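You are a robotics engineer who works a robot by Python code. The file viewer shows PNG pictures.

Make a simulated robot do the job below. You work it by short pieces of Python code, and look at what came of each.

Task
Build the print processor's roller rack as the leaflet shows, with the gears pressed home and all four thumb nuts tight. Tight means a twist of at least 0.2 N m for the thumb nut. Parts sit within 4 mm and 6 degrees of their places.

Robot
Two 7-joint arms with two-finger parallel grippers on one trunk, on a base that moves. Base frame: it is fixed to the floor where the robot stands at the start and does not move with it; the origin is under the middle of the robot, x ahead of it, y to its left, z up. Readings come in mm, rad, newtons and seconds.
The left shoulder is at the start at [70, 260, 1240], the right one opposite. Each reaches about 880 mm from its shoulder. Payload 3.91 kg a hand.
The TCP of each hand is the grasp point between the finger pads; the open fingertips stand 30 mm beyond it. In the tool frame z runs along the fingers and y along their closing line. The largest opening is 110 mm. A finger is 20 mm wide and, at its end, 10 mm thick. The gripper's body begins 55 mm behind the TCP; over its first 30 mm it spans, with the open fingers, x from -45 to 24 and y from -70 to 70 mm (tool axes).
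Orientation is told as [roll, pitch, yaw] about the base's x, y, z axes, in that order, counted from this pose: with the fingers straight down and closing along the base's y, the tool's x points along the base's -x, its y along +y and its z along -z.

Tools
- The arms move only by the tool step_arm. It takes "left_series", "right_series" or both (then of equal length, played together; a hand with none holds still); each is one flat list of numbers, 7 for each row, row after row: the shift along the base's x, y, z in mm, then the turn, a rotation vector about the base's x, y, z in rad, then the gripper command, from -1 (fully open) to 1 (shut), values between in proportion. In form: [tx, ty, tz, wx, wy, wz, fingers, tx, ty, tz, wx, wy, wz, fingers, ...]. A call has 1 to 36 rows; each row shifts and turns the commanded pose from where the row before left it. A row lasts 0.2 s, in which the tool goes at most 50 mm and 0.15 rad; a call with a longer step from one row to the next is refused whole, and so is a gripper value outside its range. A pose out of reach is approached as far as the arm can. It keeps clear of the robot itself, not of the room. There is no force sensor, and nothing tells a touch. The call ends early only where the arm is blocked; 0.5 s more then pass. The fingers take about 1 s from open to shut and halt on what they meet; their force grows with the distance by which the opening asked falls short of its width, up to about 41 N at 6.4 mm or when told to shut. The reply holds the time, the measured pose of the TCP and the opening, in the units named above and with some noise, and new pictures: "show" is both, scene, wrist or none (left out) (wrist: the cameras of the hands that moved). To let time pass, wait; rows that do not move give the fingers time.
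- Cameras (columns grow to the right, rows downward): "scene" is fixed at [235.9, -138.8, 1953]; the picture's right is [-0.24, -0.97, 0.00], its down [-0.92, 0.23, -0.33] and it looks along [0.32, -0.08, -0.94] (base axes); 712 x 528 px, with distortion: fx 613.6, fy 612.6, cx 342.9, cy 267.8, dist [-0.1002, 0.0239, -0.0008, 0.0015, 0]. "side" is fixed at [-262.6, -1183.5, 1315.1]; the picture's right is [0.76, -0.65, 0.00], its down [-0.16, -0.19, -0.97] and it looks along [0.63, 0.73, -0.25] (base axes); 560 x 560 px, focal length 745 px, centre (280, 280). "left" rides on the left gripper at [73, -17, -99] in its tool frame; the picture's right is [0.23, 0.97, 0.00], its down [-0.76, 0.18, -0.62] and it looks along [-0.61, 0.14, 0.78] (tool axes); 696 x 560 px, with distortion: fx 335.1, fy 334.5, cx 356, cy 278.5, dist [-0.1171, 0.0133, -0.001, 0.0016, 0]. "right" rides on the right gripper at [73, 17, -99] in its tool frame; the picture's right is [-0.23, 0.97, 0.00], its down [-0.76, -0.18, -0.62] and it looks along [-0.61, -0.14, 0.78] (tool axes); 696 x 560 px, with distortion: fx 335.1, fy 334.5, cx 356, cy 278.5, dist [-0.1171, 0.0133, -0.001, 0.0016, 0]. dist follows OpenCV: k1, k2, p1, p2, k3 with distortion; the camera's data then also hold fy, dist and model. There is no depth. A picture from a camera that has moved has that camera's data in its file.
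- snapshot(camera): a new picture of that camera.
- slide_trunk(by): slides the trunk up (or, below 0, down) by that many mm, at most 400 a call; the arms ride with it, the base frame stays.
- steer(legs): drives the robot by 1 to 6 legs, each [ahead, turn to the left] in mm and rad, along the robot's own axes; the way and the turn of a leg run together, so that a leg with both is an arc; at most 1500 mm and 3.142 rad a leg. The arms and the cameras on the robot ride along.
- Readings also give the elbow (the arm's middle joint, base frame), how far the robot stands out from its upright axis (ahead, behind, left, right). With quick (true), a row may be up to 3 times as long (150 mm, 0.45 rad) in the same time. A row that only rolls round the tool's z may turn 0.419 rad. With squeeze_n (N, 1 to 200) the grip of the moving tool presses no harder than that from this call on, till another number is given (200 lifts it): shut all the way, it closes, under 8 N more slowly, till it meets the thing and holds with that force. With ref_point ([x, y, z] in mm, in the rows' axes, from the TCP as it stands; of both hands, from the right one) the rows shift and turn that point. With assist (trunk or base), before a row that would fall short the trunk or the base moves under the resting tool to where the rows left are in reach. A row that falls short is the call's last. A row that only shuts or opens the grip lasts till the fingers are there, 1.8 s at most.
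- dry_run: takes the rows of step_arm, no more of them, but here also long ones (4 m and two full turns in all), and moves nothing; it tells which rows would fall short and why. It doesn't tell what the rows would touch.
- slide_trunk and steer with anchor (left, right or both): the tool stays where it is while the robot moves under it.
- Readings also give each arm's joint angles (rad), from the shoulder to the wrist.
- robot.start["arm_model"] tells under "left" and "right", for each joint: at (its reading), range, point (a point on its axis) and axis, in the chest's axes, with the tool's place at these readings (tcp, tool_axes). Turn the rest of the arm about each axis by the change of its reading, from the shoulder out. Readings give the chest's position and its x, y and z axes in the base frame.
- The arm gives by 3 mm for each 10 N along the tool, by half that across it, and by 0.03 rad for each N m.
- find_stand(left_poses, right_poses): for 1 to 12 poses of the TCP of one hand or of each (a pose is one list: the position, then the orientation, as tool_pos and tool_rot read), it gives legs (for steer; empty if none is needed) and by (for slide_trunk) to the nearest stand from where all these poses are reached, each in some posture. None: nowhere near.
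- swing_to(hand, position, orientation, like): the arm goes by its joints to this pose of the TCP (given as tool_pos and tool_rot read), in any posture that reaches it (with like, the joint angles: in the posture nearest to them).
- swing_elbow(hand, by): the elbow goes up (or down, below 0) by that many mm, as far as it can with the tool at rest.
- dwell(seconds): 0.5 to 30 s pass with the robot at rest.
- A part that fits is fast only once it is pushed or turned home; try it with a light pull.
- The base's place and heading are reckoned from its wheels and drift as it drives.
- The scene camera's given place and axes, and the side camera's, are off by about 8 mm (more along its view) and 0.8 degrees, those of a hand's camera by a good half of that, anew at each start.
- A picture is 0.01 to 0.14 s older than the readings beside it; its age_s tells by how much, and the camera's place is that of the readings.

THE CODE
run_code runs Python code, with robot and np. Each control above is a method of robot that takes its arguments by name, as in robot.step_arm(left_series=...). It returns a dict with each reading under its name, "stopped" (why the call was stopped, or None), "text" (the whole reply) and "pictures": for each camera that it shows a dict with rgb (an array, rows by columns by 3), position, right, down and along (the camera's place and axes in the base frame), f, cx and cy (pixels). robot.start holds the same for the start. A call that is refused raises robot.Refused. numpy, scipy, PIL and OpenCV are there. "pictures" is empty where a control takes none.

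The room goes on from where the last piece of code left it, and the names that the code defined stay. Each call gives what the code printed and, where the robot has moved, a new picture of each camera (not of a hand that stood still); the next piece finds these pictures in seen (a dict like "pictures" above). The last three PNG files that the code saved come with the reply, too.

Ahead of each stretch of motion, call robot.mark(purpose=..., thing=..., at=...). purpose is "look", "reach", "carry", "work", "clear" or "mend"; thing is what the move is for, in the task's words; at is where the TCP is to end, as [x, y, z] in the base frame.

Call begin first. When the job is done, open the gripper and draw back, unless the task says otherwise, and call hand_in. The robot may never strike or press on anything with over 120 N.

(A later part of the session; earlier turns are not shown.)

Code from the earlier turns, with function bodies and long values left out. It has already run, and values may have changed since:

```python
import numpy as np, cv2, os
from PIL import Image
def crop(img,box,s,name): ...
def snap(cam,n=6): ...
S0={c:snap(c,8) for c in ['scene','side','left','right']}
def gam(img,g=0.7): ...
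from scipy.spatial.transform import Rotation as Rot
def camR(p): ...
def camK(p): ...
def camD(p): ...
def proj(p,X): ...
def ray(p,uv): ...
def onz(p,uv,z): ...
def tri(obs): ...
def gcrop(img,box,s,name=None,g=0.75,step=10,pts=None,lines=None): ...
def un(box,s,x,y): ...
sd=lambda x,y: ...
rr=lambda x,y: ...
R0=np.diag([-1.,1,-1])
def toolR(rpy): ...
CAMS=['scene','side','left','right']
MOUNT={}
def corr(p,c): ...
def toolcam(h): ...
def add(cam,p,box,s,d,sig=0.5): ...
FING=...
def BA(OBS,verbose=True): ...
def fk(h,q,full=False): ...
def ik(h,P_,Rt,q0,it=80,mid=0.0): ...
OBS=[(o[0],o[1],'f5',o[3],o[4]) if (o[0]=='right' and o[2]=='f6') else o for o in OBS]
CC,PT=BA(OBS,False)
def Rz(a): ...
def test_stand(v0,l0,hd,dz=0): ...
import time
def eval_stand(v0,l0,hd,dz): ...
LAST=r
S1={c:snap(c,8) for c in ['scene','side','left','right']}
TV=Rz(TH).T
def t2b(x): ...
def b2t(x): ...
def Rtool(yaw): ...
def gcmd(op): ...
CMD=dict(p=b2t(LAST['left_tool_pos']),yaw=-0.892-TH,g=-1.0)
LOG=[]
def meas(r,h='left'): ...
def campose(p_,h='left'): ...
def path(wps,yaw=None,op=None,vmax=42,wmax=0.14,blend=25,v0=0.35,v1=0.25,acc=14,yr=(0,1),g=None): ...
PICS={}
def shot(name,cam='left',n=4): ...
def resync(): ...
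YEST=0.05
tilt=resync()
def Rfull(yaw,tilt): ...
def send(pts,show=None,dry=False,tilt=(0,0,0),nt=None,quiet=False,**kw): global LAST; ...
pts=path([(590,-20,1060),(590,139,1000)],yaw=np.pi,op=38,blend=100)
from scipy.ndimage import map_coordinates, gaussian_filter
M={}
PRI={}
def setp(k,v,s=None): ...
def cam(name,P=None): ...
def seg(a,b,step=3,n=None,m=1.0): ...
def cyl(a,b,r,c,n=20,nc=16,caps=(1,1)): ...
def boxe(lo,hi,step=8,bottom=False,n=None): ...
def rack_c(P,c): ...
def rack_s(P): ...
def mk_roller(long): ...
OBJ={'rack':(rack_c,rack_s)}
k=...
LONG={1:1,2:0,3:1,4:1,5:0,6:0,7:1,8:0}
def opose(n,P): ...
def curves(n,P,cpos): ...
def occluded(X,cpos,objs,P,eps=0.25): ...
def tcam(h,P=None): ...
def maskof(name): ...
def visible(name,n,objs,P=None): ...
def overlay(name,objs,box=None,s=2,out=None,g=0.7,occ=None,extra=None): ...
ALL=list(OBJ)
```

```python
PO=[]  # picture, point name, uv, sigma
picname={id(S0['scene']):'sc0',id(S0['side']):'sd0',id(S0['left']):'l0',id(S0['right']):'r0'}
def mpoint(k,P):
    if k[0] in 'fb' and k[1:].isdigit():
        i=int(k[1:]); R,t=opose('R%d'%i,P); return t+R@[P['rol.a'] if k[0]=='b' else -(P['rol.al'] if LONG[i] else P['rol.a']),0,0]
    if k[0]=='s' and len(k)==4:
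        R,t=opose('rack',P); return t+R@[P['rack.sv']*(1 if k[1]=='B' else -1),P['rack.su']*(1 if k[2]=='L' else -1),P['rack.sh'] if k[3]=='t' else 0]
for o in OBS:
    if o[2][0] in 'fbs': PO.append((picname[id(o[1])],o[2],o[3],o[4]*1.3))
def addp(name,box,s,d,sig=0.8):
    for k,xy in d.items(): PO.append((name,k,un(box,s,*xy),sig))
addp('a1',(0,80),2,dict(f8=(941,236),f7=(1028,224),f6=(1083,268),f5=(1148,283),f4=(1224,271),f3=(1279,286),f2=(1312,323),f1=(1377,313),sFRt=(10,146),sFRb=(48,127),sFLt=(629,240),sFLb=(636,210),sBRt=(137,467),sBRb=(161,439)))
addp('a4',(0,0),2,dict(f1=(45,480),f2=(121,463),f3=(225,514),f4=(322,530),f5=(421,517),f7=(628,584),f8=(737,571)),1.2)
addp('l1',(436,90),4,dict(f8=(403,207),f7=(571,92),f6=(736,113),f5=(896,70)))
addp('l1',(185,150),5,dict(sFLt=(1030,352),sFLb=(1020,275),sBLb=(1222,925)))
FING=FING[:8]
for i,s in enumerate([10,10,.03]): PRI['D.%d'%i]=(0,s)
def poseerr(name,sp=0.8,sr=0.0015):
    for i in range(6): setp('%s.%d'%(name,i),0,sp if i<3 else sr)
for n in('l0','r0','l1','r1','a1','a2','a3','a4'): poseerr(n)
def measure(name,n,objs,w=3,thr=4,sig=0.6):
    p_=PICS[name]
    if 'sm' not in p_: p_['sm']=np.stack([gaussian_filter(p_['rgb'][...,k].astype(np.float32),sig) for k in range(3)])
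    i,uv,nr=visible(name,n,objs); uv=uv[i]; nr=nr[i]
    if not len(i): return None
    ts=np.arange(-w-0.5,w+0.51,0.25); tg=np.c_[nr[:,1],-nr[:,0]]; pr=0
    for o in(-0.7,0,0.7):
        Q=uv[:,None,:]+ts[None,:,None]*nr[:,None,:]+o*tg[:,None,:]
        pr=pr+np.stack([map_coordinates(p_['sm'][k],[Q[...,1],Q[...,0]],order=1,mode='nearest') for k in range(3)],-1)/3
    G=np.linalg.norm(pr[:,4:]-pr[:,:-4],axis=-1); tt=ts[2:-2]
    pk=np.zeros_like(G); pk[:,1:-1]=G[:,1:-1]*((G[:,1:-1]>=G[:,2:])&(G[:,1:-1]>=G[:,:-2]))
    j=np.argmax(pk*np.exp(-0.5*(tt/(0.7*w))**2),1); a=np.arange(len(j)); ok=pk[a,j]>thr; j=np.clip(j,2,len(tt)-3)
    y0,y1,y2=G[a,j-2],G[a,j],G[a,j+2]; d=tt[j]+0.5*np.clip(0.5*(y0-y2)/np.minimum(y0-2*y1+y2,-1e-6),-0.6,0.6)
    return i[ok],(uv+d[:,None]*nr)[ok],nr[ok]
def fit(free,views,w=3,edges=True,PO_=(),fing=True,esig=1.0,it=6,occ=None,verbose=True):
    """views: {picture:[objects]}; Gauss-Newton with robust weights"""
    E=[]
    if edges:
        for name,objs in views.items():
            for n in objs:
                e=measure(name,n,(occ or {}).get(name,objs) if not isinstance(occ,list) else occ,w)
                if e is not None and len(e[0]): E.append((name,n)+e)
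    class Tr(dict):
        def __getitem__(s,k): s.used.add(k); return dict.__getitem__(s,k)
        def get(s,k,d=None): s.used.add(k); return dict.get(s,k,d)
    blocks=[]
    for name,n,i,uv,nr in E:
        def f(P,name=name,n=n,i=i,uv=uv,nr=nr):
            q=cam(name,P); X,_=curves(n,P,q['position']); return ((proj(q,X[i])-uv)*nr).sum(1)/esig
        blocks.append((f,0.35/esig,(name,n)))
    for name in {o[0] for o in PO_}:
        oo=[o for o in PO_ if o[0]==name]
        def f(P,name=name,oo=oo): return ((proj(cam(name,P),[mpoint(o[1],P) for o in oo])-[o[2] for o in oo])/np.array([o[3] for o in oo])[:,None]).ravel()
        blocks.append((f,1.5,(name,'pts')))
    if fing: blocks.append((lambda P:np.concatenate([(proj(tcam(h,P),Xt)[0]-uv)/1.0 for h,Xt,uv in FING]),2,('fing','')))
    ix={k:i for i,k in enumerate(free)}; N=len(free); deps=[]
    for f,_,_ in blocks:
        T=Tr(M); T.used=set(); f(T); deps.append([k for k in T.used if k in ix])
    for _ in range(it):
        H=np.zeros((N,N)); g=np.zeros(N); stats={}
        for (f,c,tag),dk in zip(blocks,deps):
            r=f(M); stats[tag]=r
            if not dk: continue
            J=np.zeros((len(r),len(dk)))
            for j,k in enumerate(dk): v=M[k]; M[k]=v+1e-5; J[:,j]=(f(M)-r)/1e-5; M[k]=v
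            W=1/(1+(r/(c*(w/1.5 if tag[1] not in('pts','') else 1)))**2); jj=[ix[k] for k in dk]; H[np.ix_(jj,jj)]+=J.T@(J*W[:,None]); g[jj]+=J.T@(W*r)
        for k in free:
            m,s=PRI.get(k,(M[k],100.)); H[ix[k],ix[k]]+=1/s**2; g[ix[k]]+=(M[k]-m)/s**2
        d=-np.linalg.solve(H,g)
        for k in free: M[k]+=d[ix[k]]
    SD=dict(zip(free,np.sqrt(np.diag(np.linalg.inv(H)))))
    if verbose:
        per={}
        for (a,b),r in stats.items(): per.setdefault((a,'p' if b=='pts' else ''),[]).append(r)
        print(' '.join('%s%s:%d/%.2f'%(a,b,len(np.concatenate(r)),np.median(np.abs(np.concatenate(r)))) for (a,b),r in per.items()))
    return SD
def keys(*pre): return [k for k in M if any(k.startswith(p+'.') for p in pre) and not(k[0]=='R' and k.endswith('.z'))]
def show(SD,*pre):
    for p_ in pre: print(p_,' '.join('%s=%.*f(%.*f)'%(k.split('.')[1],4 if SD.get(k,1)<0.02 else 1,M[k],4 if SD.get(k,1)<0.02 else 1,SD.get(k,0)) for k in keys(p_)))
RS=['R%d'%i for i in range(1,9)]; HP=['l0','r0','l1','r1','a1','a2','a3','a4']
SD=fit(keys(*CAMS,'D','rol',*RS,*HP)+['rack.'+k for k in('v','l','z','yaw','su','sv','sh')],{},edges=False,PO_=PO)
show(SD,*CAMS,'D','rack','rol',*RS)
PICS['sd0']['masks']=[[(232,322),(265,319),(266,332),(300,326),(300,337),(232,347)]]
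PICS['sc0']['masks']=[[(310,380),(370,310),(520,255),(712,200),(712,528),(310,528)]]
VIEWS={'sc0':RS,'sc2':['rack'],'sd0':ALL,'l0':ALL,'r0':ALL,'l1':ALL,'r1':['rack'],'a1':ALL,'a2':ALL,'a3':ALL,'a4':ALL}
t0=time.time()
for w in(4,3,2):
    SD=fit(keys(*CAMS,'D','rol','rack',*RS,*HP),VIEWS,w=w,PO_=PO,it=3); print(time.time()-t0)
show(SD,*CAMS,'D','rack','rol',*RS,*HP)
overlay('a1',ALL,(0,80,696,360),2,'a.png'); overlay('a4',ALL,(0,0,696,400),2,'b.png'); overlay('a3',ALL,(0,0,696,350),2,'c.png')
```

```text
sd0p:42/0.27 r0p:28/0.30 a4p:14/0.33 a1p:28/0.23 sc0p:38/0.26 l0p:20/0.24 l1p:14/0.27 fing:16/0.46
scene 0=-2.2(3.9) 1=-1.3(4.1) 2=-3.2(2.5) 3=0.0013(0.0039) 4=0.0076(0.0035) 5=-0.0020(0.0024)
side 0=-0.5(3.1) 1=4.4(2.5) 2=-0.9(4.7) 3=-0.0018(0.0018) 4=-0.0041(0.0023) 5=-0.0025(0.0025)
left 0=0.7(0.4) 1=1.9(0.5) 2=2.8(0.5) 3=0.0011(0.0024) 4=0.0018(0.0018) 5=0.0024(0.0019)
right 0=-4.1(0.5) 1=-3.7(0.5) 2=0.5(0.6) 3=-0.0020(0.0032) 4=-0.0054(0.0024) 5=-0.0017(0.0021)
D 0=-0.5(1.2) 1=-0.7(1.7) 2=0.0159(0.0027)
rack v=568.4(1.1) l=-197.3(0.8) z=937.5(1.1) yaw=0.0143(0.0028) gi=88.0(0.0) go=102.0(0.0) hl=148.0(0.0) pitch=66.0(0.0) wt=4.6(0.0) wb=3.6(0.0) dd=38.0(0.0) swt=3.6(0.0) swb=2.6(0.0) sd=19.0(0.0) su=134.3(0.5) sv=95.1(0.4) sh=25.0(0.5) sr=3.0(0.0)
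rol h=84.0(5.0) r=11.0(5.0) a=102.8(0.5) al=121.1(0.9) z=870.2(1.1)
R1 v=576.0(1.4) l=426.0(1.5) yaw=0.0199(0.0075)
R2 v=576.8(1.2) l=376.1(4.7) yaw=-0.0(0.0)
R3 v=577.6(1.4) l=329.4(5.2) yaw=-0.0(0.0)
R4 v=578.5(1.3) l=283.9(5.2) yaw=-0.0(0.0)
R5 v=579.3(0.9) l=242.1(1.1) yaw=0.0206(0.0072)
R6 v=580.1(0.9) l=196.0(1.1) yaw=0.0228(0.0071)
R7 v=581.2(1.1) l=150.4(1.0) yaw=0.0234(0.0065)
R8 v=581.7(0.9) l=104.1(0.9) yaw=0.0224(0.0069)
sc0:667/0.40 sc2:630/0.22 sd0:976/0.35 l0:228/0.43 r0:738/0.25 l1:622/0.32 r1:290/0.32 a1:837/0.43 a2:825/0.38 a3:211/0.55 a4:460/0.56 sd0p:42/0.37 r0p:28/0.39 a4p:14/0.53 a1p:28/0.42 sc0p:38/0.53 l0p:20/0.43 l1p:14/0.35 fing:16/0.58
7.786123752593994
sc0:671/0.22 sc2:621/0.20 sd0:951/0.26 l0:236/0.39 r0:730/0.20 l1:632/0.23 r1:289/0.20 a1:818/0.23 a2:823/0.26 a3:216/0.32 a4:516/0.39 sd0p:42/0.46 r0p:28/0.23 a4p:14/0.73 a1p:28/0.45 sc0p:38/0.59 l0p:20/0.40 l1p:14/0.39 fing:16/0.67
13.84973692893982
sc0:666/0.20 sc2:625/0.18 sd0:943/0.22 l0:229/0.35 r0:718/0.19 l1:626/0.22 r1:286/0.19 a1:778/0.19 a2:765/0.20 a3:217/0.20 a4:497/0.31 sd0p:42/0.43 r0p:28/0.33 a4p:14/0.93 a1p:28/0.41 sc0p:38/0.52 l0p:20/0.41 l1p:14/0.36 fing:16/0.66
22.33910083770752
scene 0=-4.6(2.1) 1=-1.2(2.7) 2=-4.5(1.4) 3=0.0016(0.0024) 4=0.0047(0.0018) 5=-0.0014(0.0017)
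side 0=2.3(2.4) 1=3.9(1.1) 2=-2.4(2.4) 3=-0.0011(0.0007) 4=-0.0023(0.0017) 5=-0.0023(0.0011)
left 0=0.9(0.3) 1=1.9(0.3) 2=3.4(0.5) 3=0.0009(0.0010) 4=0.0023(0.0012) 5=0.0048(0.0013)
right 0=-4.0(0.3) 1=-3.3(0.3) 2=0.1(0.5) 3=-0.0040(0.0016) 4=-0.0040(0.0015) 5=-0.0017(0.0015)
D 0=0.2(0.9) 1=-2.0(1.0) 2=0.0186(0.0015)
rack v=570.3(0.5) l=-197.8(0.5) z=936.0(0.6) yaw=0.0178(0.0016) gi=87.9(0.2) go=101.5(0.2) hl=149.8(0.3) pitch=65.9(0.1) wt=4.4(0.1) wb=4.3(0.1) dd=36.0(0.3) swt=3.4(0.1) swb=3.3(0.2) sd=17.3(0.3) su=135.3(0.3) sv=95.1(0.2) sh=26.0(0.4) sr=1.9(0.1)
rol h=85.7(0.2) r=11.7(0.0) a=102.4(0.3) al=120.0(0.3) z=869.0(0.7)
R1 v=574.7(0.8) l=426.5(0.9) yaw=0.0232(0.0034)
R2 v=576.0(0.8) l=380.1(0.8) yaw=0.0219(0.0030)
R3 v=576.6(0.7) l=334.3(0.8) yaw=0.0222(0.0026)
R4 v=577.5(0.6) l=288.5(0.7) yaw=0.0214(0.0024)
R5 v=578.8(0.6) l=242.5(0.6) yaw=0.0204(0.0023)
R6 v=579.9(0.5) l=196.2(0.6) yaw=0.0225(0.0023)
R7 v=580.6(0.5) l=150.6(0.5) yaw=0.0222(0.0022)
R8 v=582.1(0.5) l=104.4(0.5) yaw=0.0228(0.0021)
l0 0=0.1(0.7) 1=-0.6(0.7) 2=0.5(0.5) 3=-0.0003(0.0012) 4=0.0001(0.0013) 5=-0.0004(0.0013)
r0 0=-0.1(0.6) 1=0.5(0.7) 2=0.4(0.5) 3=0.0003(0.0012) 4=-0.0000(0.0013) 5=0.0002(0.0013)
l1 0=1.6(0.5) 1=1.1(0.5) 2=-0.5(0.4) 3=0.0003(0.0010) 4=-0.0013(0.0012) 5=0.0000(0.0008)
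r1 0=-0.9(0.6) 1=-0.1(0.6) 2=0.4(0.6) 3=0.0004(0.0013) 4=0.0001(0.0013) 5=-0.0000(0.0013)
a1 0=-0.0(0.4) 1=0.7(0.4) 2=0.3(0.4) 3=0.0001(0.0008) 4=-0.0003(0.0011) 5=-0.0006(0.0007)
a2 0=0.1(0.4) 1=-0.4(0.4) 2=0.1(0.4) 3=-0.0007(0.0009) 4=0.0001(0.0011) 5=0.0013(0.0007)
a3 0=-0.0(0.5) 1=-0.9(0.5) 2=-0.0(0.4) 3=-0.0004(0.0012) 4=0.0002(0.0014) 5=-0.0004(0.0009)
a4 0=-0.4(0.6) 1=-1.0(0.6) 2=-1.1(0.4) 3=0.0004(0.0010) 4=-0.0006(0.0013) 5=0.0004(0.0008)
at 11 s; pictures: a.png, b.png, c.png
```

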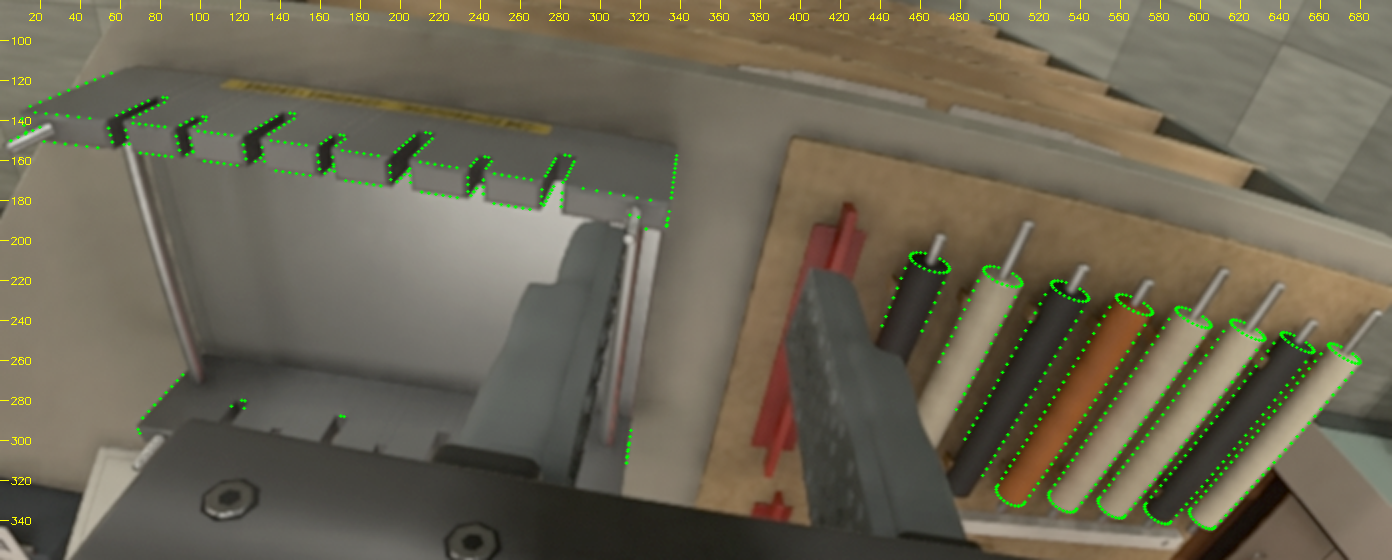

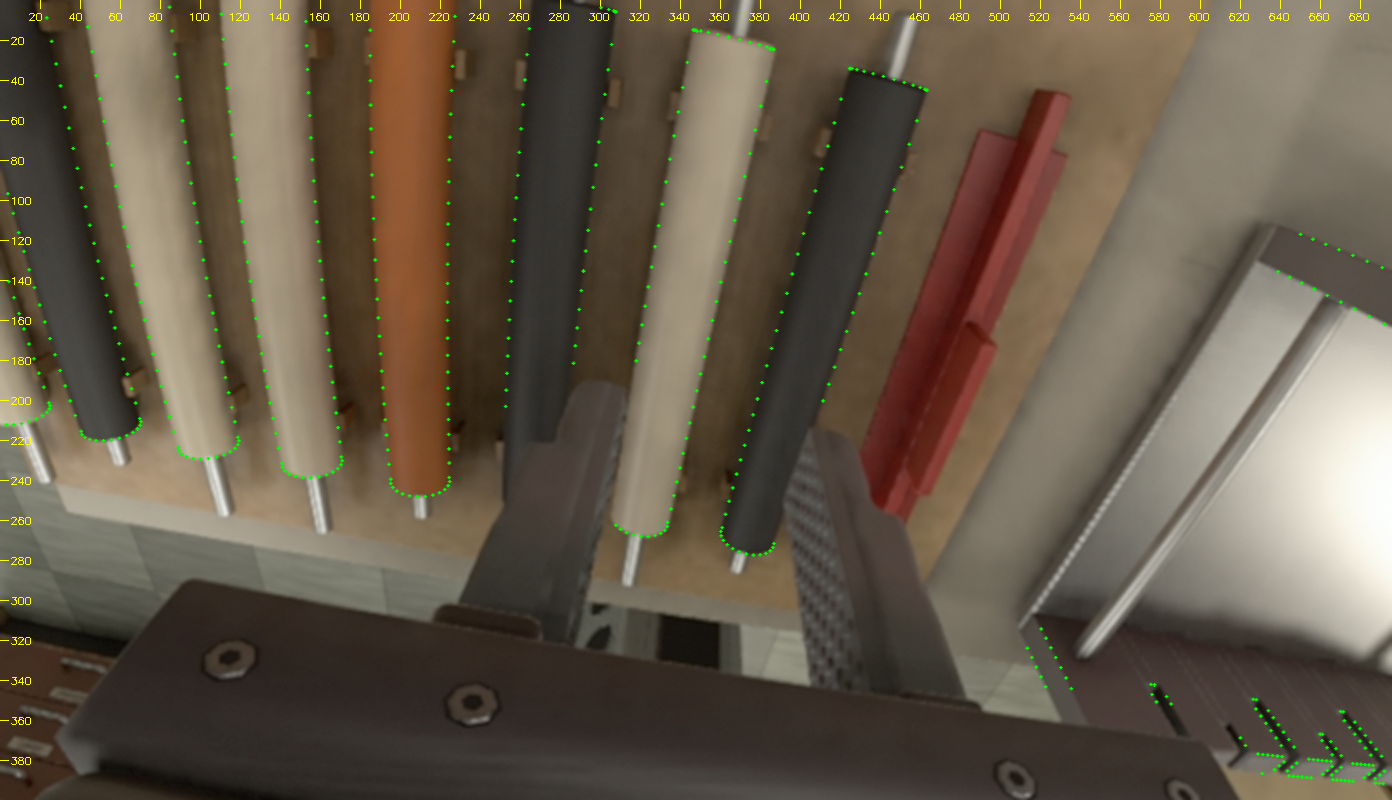

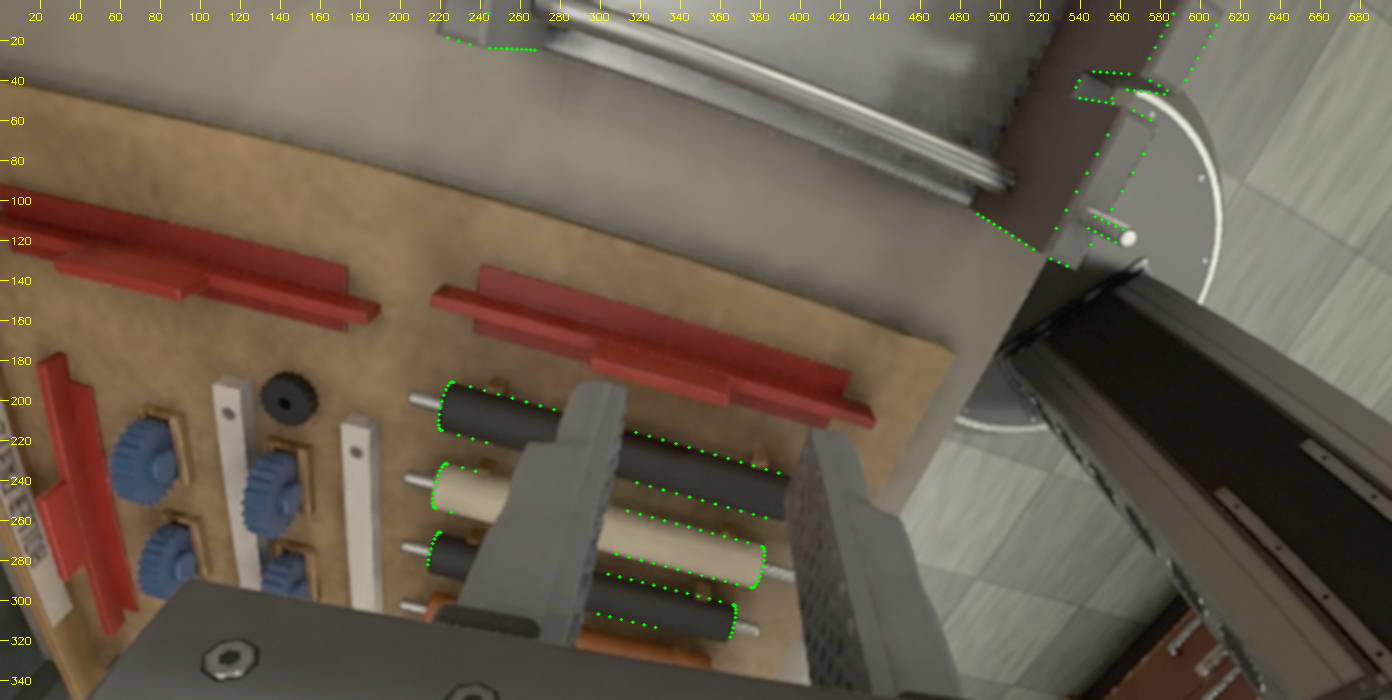

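```python
def tcp_of(name,P=None):
    P=P or M; t,Rt=campose(PICS[name]); e=np.array([P.get('%s.%d'%(name,i),0) for i in range(6)])
    return t+e[:3],Rot.from_rotvec(e[3:]).as_matrix()@TV@Rt
def errs(name):
    t,R=tcp_of(name); c=PICS[name]['cmd']; return t-c['p'],Rot.from_matrix(R@(Rz(c['yaw'])@R0).T).as_rotvec()
def locate(name,objs,occ=None,ws=(5,3,2),extra=(),sp=1.0,sr=0.002):
    # prior: mean of the camera's given place and the tool reading
    p_=PICS[name]; t,Rt=campose(p_); r=p_['r']; d=b2t(r['left_tool_pos'])-t; dr=TV@Rot.from_matrix(toolR(r['left_tool_rot'])@Rt.T).as_rotvec()
    for i in range(6): setp('%s.%d'%(name,i),0.5*np.r_[d,dr][i],sp if i<3 else sr)
    for w in ws: SD=fit(keys(name)+list(extra),{name:objs},w=w,fing=False,it=3,occ=occ or objs,verbose=(w==ws[-1]))
    e=errs(name); print('  located: actual-cmd',e[0].round(2),e[1].round(4),' vs prior',np.round([M['%s.%d'%(name,i)]-PRI['%s.%d'%(name,i)][0] for i in range(6)],4),'sd',np.round([SD['%s.%d'%(name,i)] for i in range(3)],2))
    return SD
def rebias(dp,dr=(0,0,0)):
    """take the commanded pose as standing at cmd+dp, so that later rows make up for it"""
    CMD['p']=CMD['p']+np.array(dp); CMD['yaw']+=dr[2]; CMD['tilt']=CMD['tilt']+np.array([dr[0],dr[1],0])
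def grip(op=None,g=None,**kw):
    return send([(*CMD['p'],CMD['yaw'],gcmd(op) if g is None else g)],tilt=CMD['tilt'],**kw)
def loc(n,x):
    R,t=opose(n,M); return t+R@np.array(x,float)
for k in('a3','a4'): print(k,errs(k))
rebias((1,0.8,1),(0,0,0.004))
GO=26; GZ=22
g=loc('R7',(GO,0,GZ)); yw=np.pi+M['R7.yaw']; print(g,yw)
robot.mark(purpose='reach',thing='cream roller',at=list(t2b(g)))
send(path([g+[0,0,55],g],yaw=yw,yr=(0,0.5),vmax=30))
shot('b1'); locate('b1',['R5','R6','R7','R8'],occ=ALL)
overlay('b1',ALL,(0,0,696,400),2,'a.png')
```

```text
a3 (array([ 1.43229706, -0.25813811,  0.19337776]), array([-0.00432992,  0.00084805,  0.00640652]))
a4 (array([0.75249728, 1.38002656, 1.3797188 ]), array([ 0.00141297, -0.00034114,  0.00380564]))
[606.6255179  151.15062979 891.03102529] 3.1638384916283657
t13.0 n5 cmd [606.6 151.2 891. ] yaw 3.164 err [ 1.1  1.6 -1.1] [ 0.      0.     -0.0072] open 37.9 q [ 1.76  1.09 -2.19  2.24 -1.16 -0.2   0.08]
  cam-derived err [0.4 3.9 0.4] [ 0.0013 -0.0007 -0.0049]
b1:149/0.56
  located: actual-cmd [1.13 2.04 0.06] [ 0.0005 -0.0001 -0.0069]  vs prior [ 0.3928 -0.6721  0.4243 -0.0001  0.0003 -0.0008] sd [0.08 0.1  0.14]
at 13 s; pictures: scene, left, side, a.png
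```

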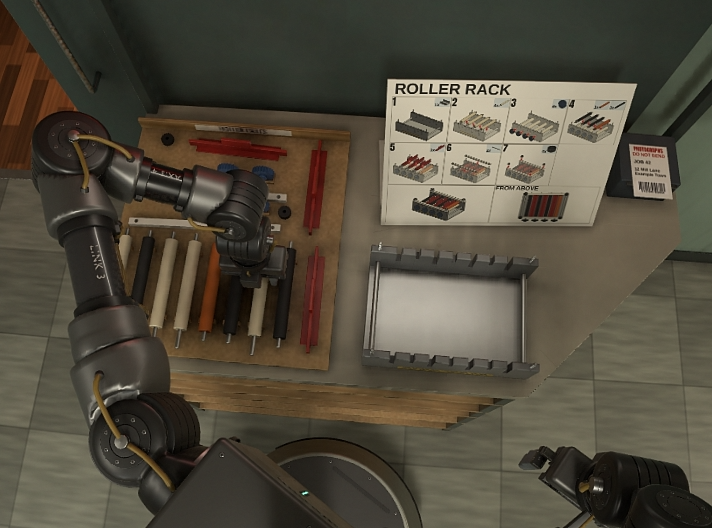

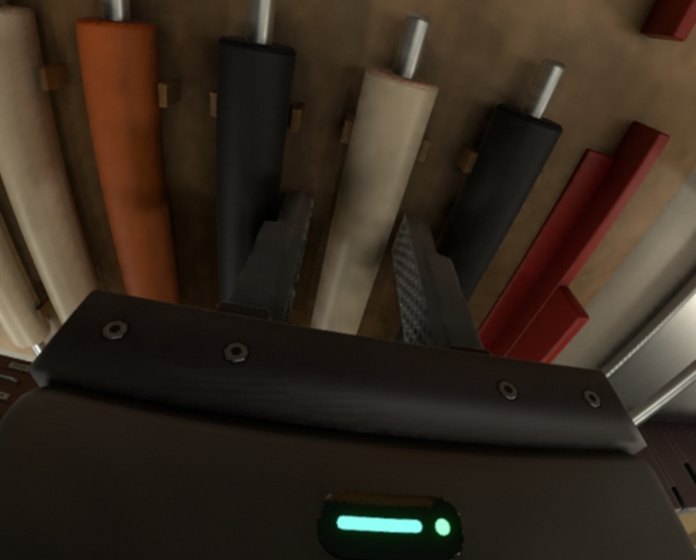

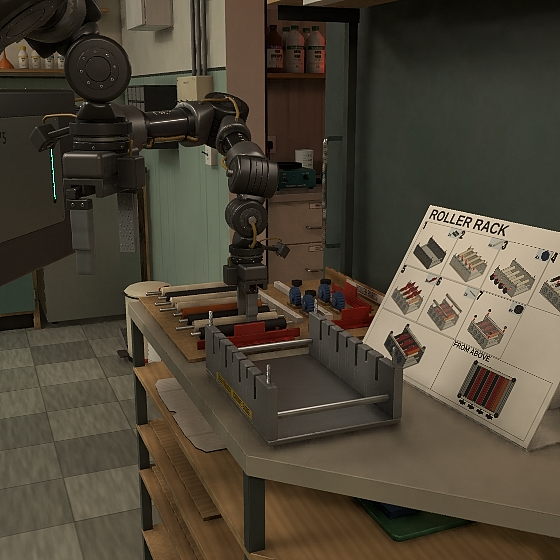

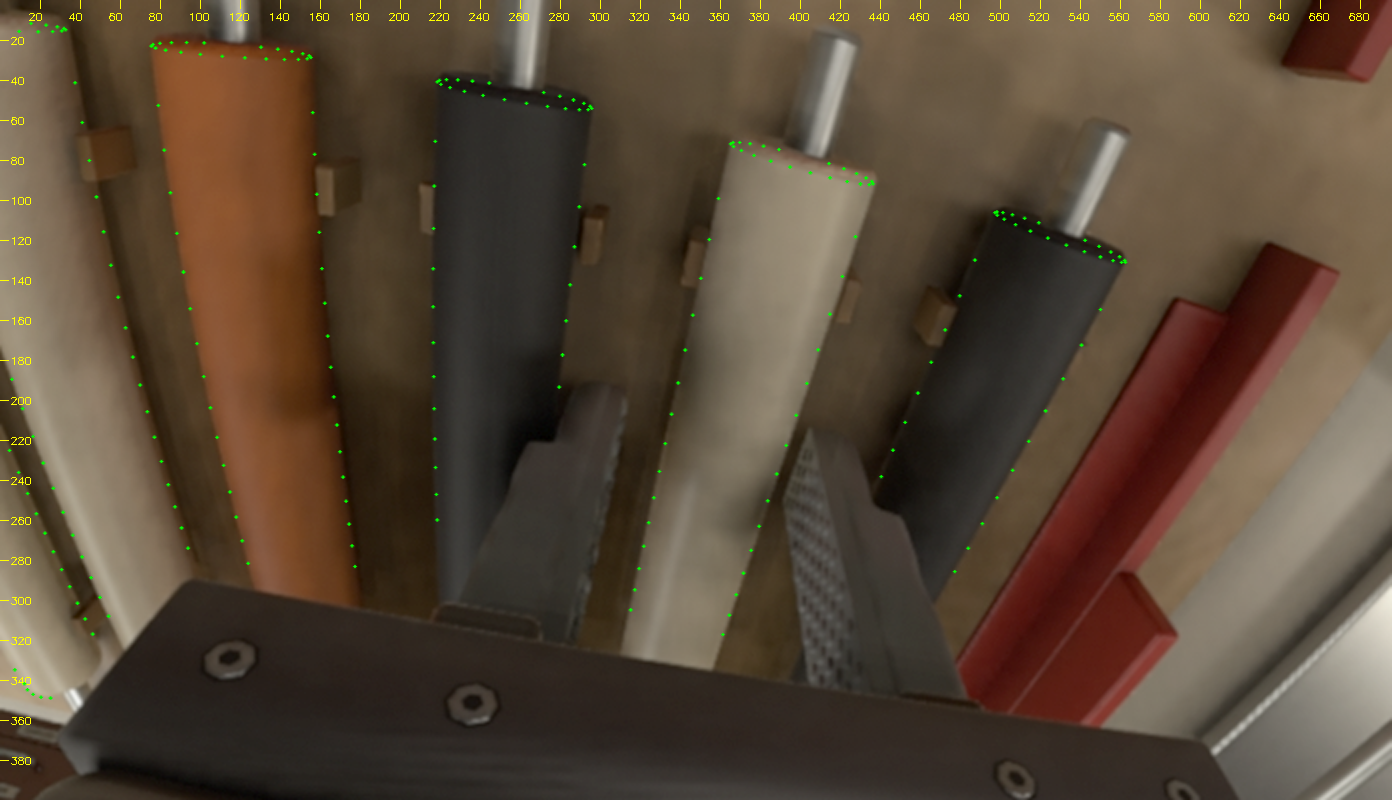

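```python
e=errs('b1'); rebias(e[0]*[1,1,0],(0,0,e[1][2]*0.7))
send([(*g,yw,1.0),(*g,yw,1.0)])
shot('b2')
def slot(i,v=0,z=0): return loc('rack',(v,M['rack.pitch']*(3-i)/2,z))   # i=0 leftmost .. 6 rightmost
ZC=1012
h=slot(6,GO,17+GZ); ywr=np.pi+M['rack.yaw']
robot.mark(purpose='carry',thing='cream roller',at=list(t2b(slot(6,GO,-33+GZ))))
pts=path([[g[0],g[1],ZC],[h[0],h[1],ZC],h],yaw=ywr,blend=[60,35]); print(np.round(pts,1)[:,:3].tolist())
send(pts); shot('b3')
Image.fromarray(np.vstack([gam(PICS['b2']['rgb'])[:400],gam(PICS['b3']['rgb'])[:400]])).save('b.png')
overlay('b3',['rack'],(0,0,696,400),2,'a.png')
```

```text
t13.6 n2 cmd [606.6 151.2 891. ] yaw 3.164 err [-1.4 -1.2 -1. ] [ 0.002  -0.001   0.0038] open 23.1 q [ 1.76  1.08 -2.19  2.24 -1.16 -0.2   0.1 ]
  cam-derived err [ 0.4 -0.4 -0. ] [ 0.0021 -0.0009  0.0049]
[[606.6, 151.2, 911.0], [606.6, 151.2, 943.4], [606.5, 145.9, 982.2], [606.0, 117.8, 1008.0], [605.2, 78.7, 1012.0], [604.5, 39.3, 1012.0], [603.7, -0.2, 1012.0], [603.0, -39.7, 1012.0], [602.2, -79.1, 1012.0], [601.5, -118.6, 1012.0], [600.7, -158.1, 1012.0], [600.0, -197.5, 1012.0], [599.2, -237.0, 1012.0], [598.5, -275.3, 1010.1], [598.1, -294.4, 990.9], [598.1, -296.1, 975.0]]
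t17.3 n16 cmd [ 598.1 -296.1  975. ] yaw 3.159 err [-1.2 -2.9 -2.5] [ 0.0001 -0.003   0.0062] open 23.1 q [ 1.79 -0.14 -2.08  1.1  -1.18  0.43  0.28]
  cam-derived err [-0.7 -2.9 -0.4] [-0.0012  0.      0.0082]
at 17 s; pictures: scene, left, side, b.png, a.png
```

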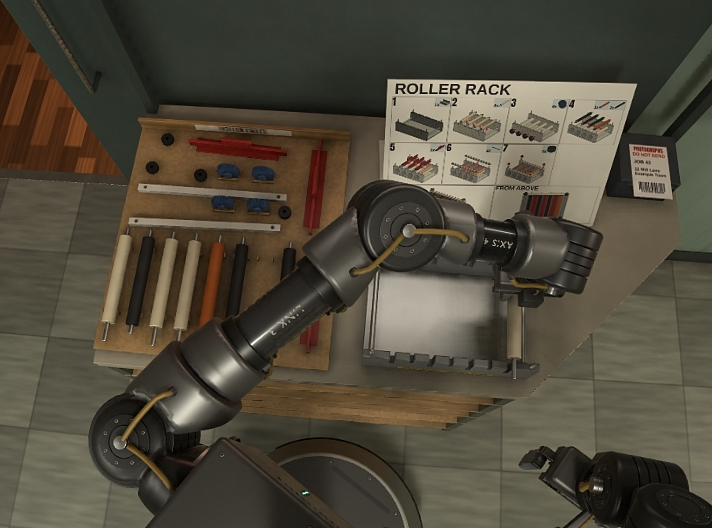

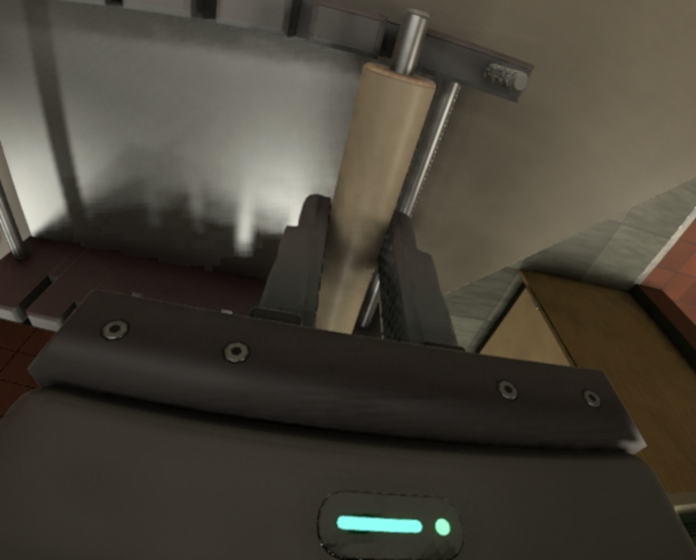

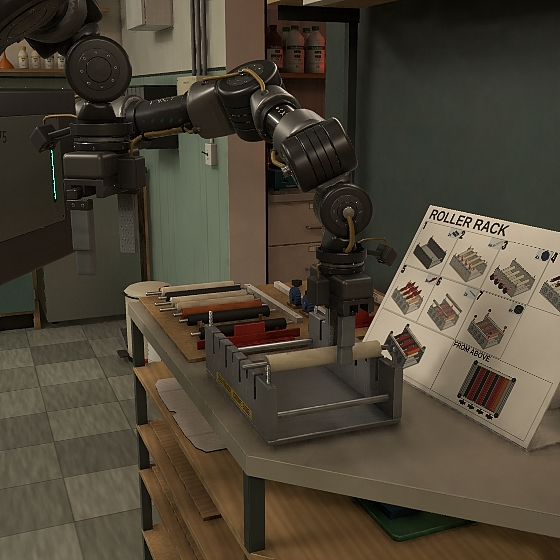

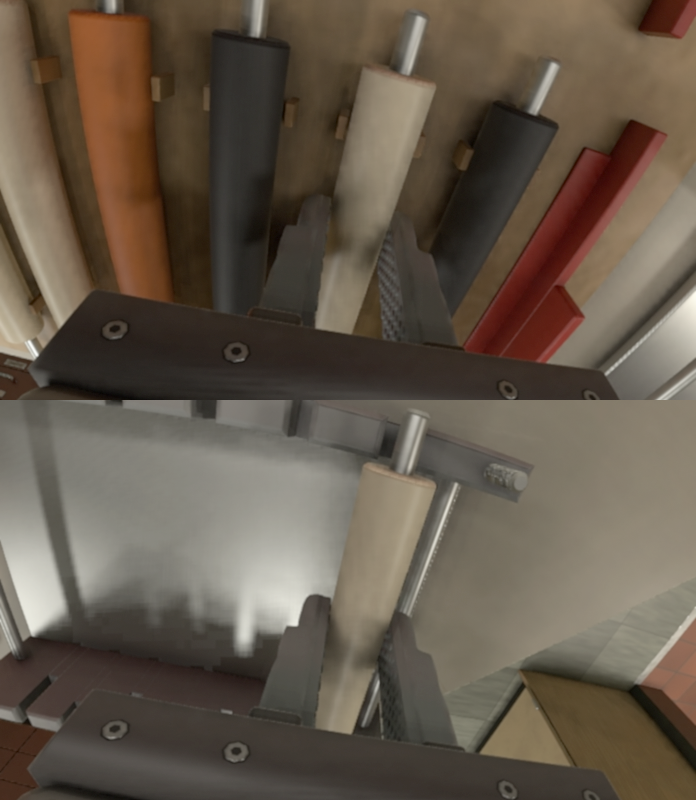

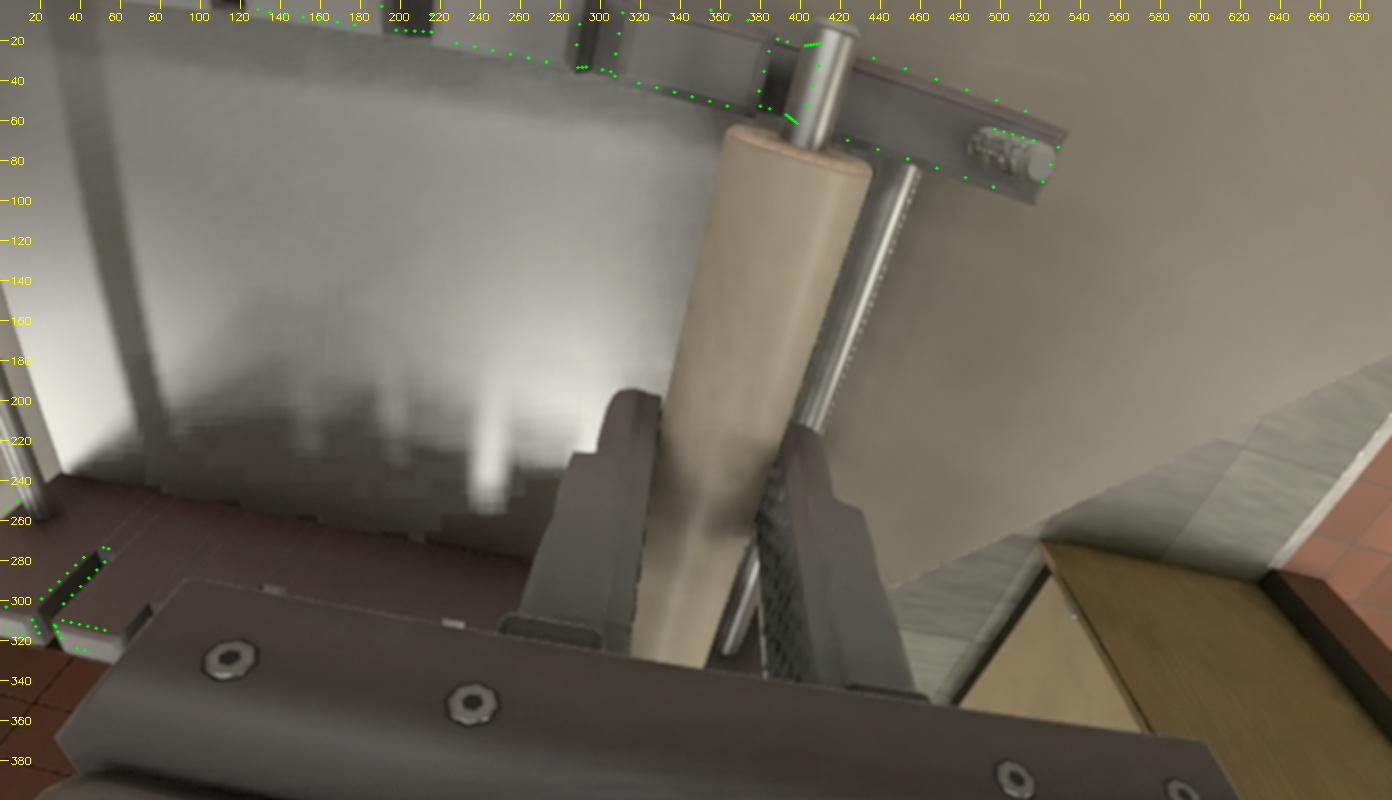

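```python
def hold(kind,name,rel,yaw_rel,sp=(2,0.5,1.5),sr=0.006):
    """object H near the expected place in the hand; rel: object centre minus TCP in the object's axes"""
    OBJ['H']=OBJ[kind]; t,R=tcp_of(name); Mz=R@R0.T; y=np.arctan2(Mz[1,0],Mz[0,0])-yaw_rel; y=(y+np.pi)%(2*np.pi)-np.pi
    c=t+Rz(y)@np.array(rel,float)
    for k,v,s in zip(('v','l','z','yaw','pit'),(*c,y,0),(*sp,sr,0.02)): setp('H.'+k,v,s)
def inhand(name):
    t,R=tcp_of(name); Ro,to=opose('H',M); return R.T@(to-t),Rot.from_matrix(R.T@Ro@(R0.T@Rz(-HY)).T).as_rotvec()
def rel_to(n,T,ends):
    Rr,tr=opose('rack',M); Ro,to=opose(n,M)
    for e in ends: print('   end',e,'off',(Rr.T@(to+Ro@np.array(e,float)-T)).round(2))
HY=np.pi
PICS['b3']['masks']=[[(355,0),(445,0),(440,90),(400,330),(305,330),(330,170)]]; PICS['b3'].pop('mask',None)
locate('b3',['rack'])
PICS['b3']['masks']=[]; PICS['b3'].pop('mask',None)
hold('R7','b3',(-GO,0,-GZ),np.pi)
for w in (5,3,2): SD=fit(keys('H'),{'b3':['H']},w=w,fing=False,it=3)
show(SD,'H'); print(inhand('b3')); rel_to('H',slot(6),[(95,0,0),(0,0,0),(-95,0,0)])
shot('b3s','scene',6); shot('b3d','side',6)
overlay('b3',['rack','H'],(200,0,560,200),4,'a.png')
overlay('b3s',['rack','H'],(470,270,560,390),8,'b.png'); overlay('b3d',['rack','H'],(230,320,410,410),7,'c.png')
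```

```text
b3:82/0.26
  located: actual-cmd [ 0.13 -2.4  -1.32] [-0.0009 -0.0019  0.0072]  vs prior [ 1.0517  0.4711  0.0942 -0.0003 -0.0004  0.    ] sd [0.1  0.15 0.31]
b3:38/0.32
b3:36/0.22
b3:34/0.23
H v=572.6(0.2) l=-299.4(0.2) z=953.3(0.9) yaw=0.0212(0.0030) pit=-0.0005(0.0098)
(array([-25.63191114,   0.15947517,  20.33899711]), array([ 0.0009346 , -0.00141558,  0.00379046]))
   end (95, 0, 0) off [95.49 -2.45 17.34]
   end (0, 0, 0) off [ 0.49 -2.77 17.29]
   end (-95, 0, 0) off [-94.51  -3.09  17.24]
at 17 s; pictures: a.png, b.png, c.png
```

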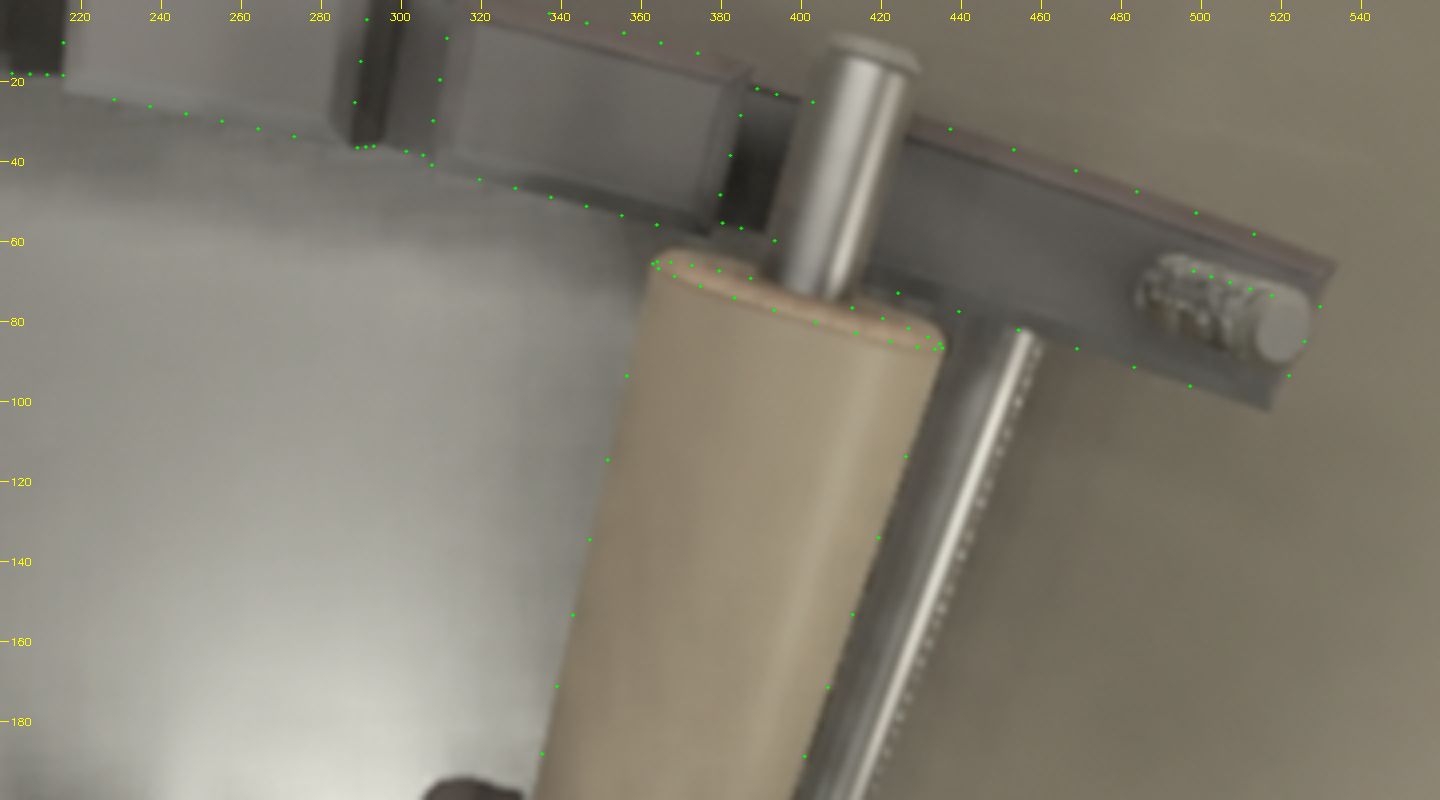

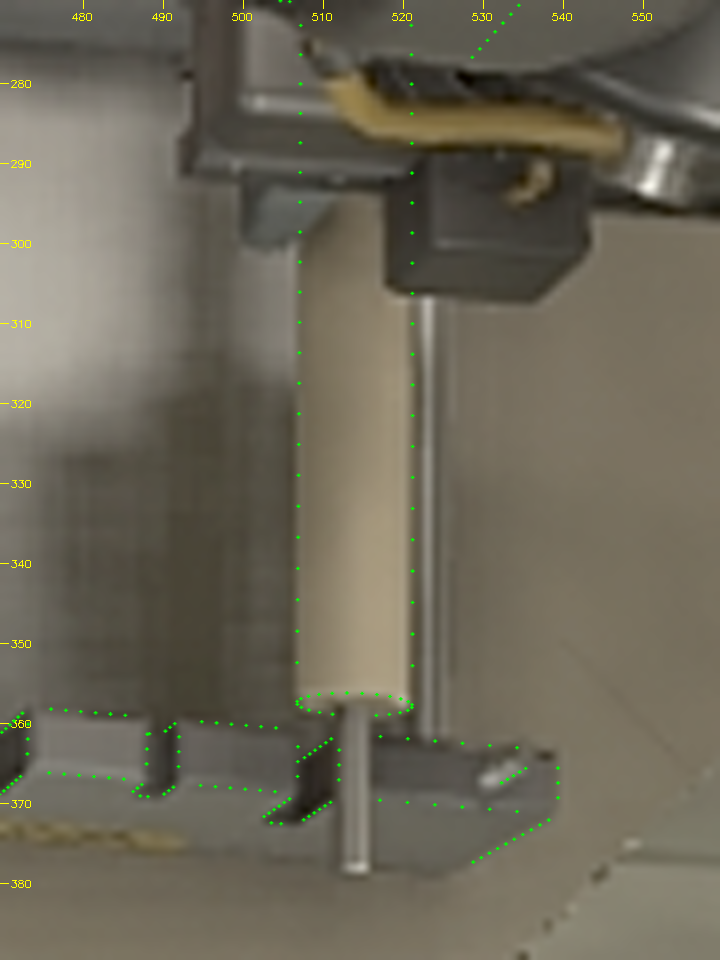

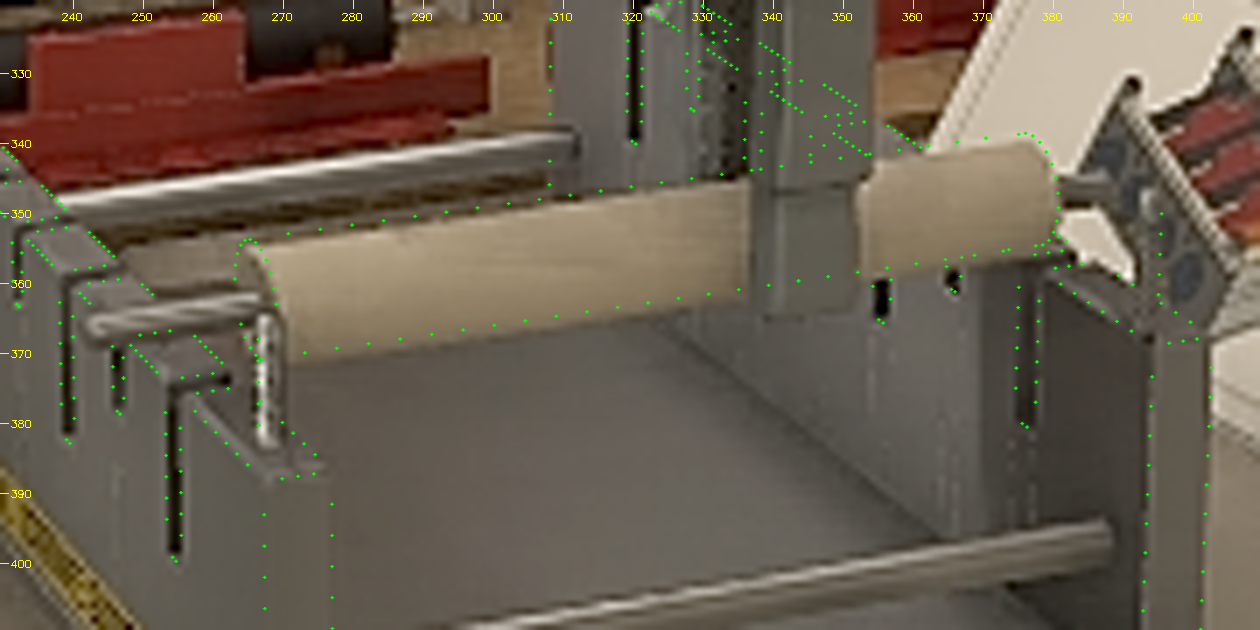

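```python
rebias((0.6,-2.7,-1.2),(0,0,0.004))
a=slot(6,GO,8+GZ); b=slot(6,GO,-3+GZ)
send([(*slot(6,GO,14+GZ),ywr,1),(*a,ywr,1),(*slot(6,GO,2+GZ),ywr,1),(*b,ywr,1)])
shot('b4')
HMASK=[[(352,0),(445,0),(442,90),(400,330),(305,330),(330,170)]]
def look_held(name,kind,rel,yr_,T,ends,mask,objs=('rack',),sp=(2,0.5,0.7)):
    p_=PICS[name]; p_['masks']=mask; p_.pop('mask',None); locate(name,list(objs))
    p_['masks']=[]; p_.pop('mask',None); hold(kind,name,rel,yr_,sp=sp); PRI['H.pit']=(0,0.005)
    for w in (5,3,2): SD=fit(keys('H'),{name:['H']},w=w,fing=False,it=3,verbose=w==2)
    print('  in hand',[x.round(3) for x in inhand(name)]); rel_to('H',T,ends)
M['rol.r']=11.9; M['rol.h']=86
look_held('b4','R7',(-GO,0,-GZ),np.pi,slot(6),[(95,0,0),(-95,0,0)],HMASK)
overlay('b4',['rack','H'],(200,0,560,200),4,'a.png')
```

```text
t19.0 n4 cmd [ 598.1 -296.1  955. ] yaw 3.159 err [-1.7 -0.8 -0.4] [ 0.0021 -0.004   0.0012] open 23.1 q [ 1.76 -0.14 -2.09  1.1  -1.16  0.4   0.28]
  cam-derived err [-0.8 -0.5  1.8] [ 0.0001 -0.0029  0.0012]
b4:76/0.46
  located: actual-cmd [-0.39  0.17  0.65] [ 0.0016 -0.0028  0.0013]  vs prior [ 0.862   0.8105 -0.0667  0.0005  0.0006  0.0001] sd [0.07 0.15 0.32]
b4:35/0.25
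  in hand [array([-26.045,   0.285,  21.673]), array([-0.002, -0.002,  0.004])]
   end (95, 0, 0) off [94.63 -0.36 -2.05]
   end (-95, 0, 0) off [-95.37   0.15  -2.15]
at 19 s; pictures: scene, left, side, a.png
```

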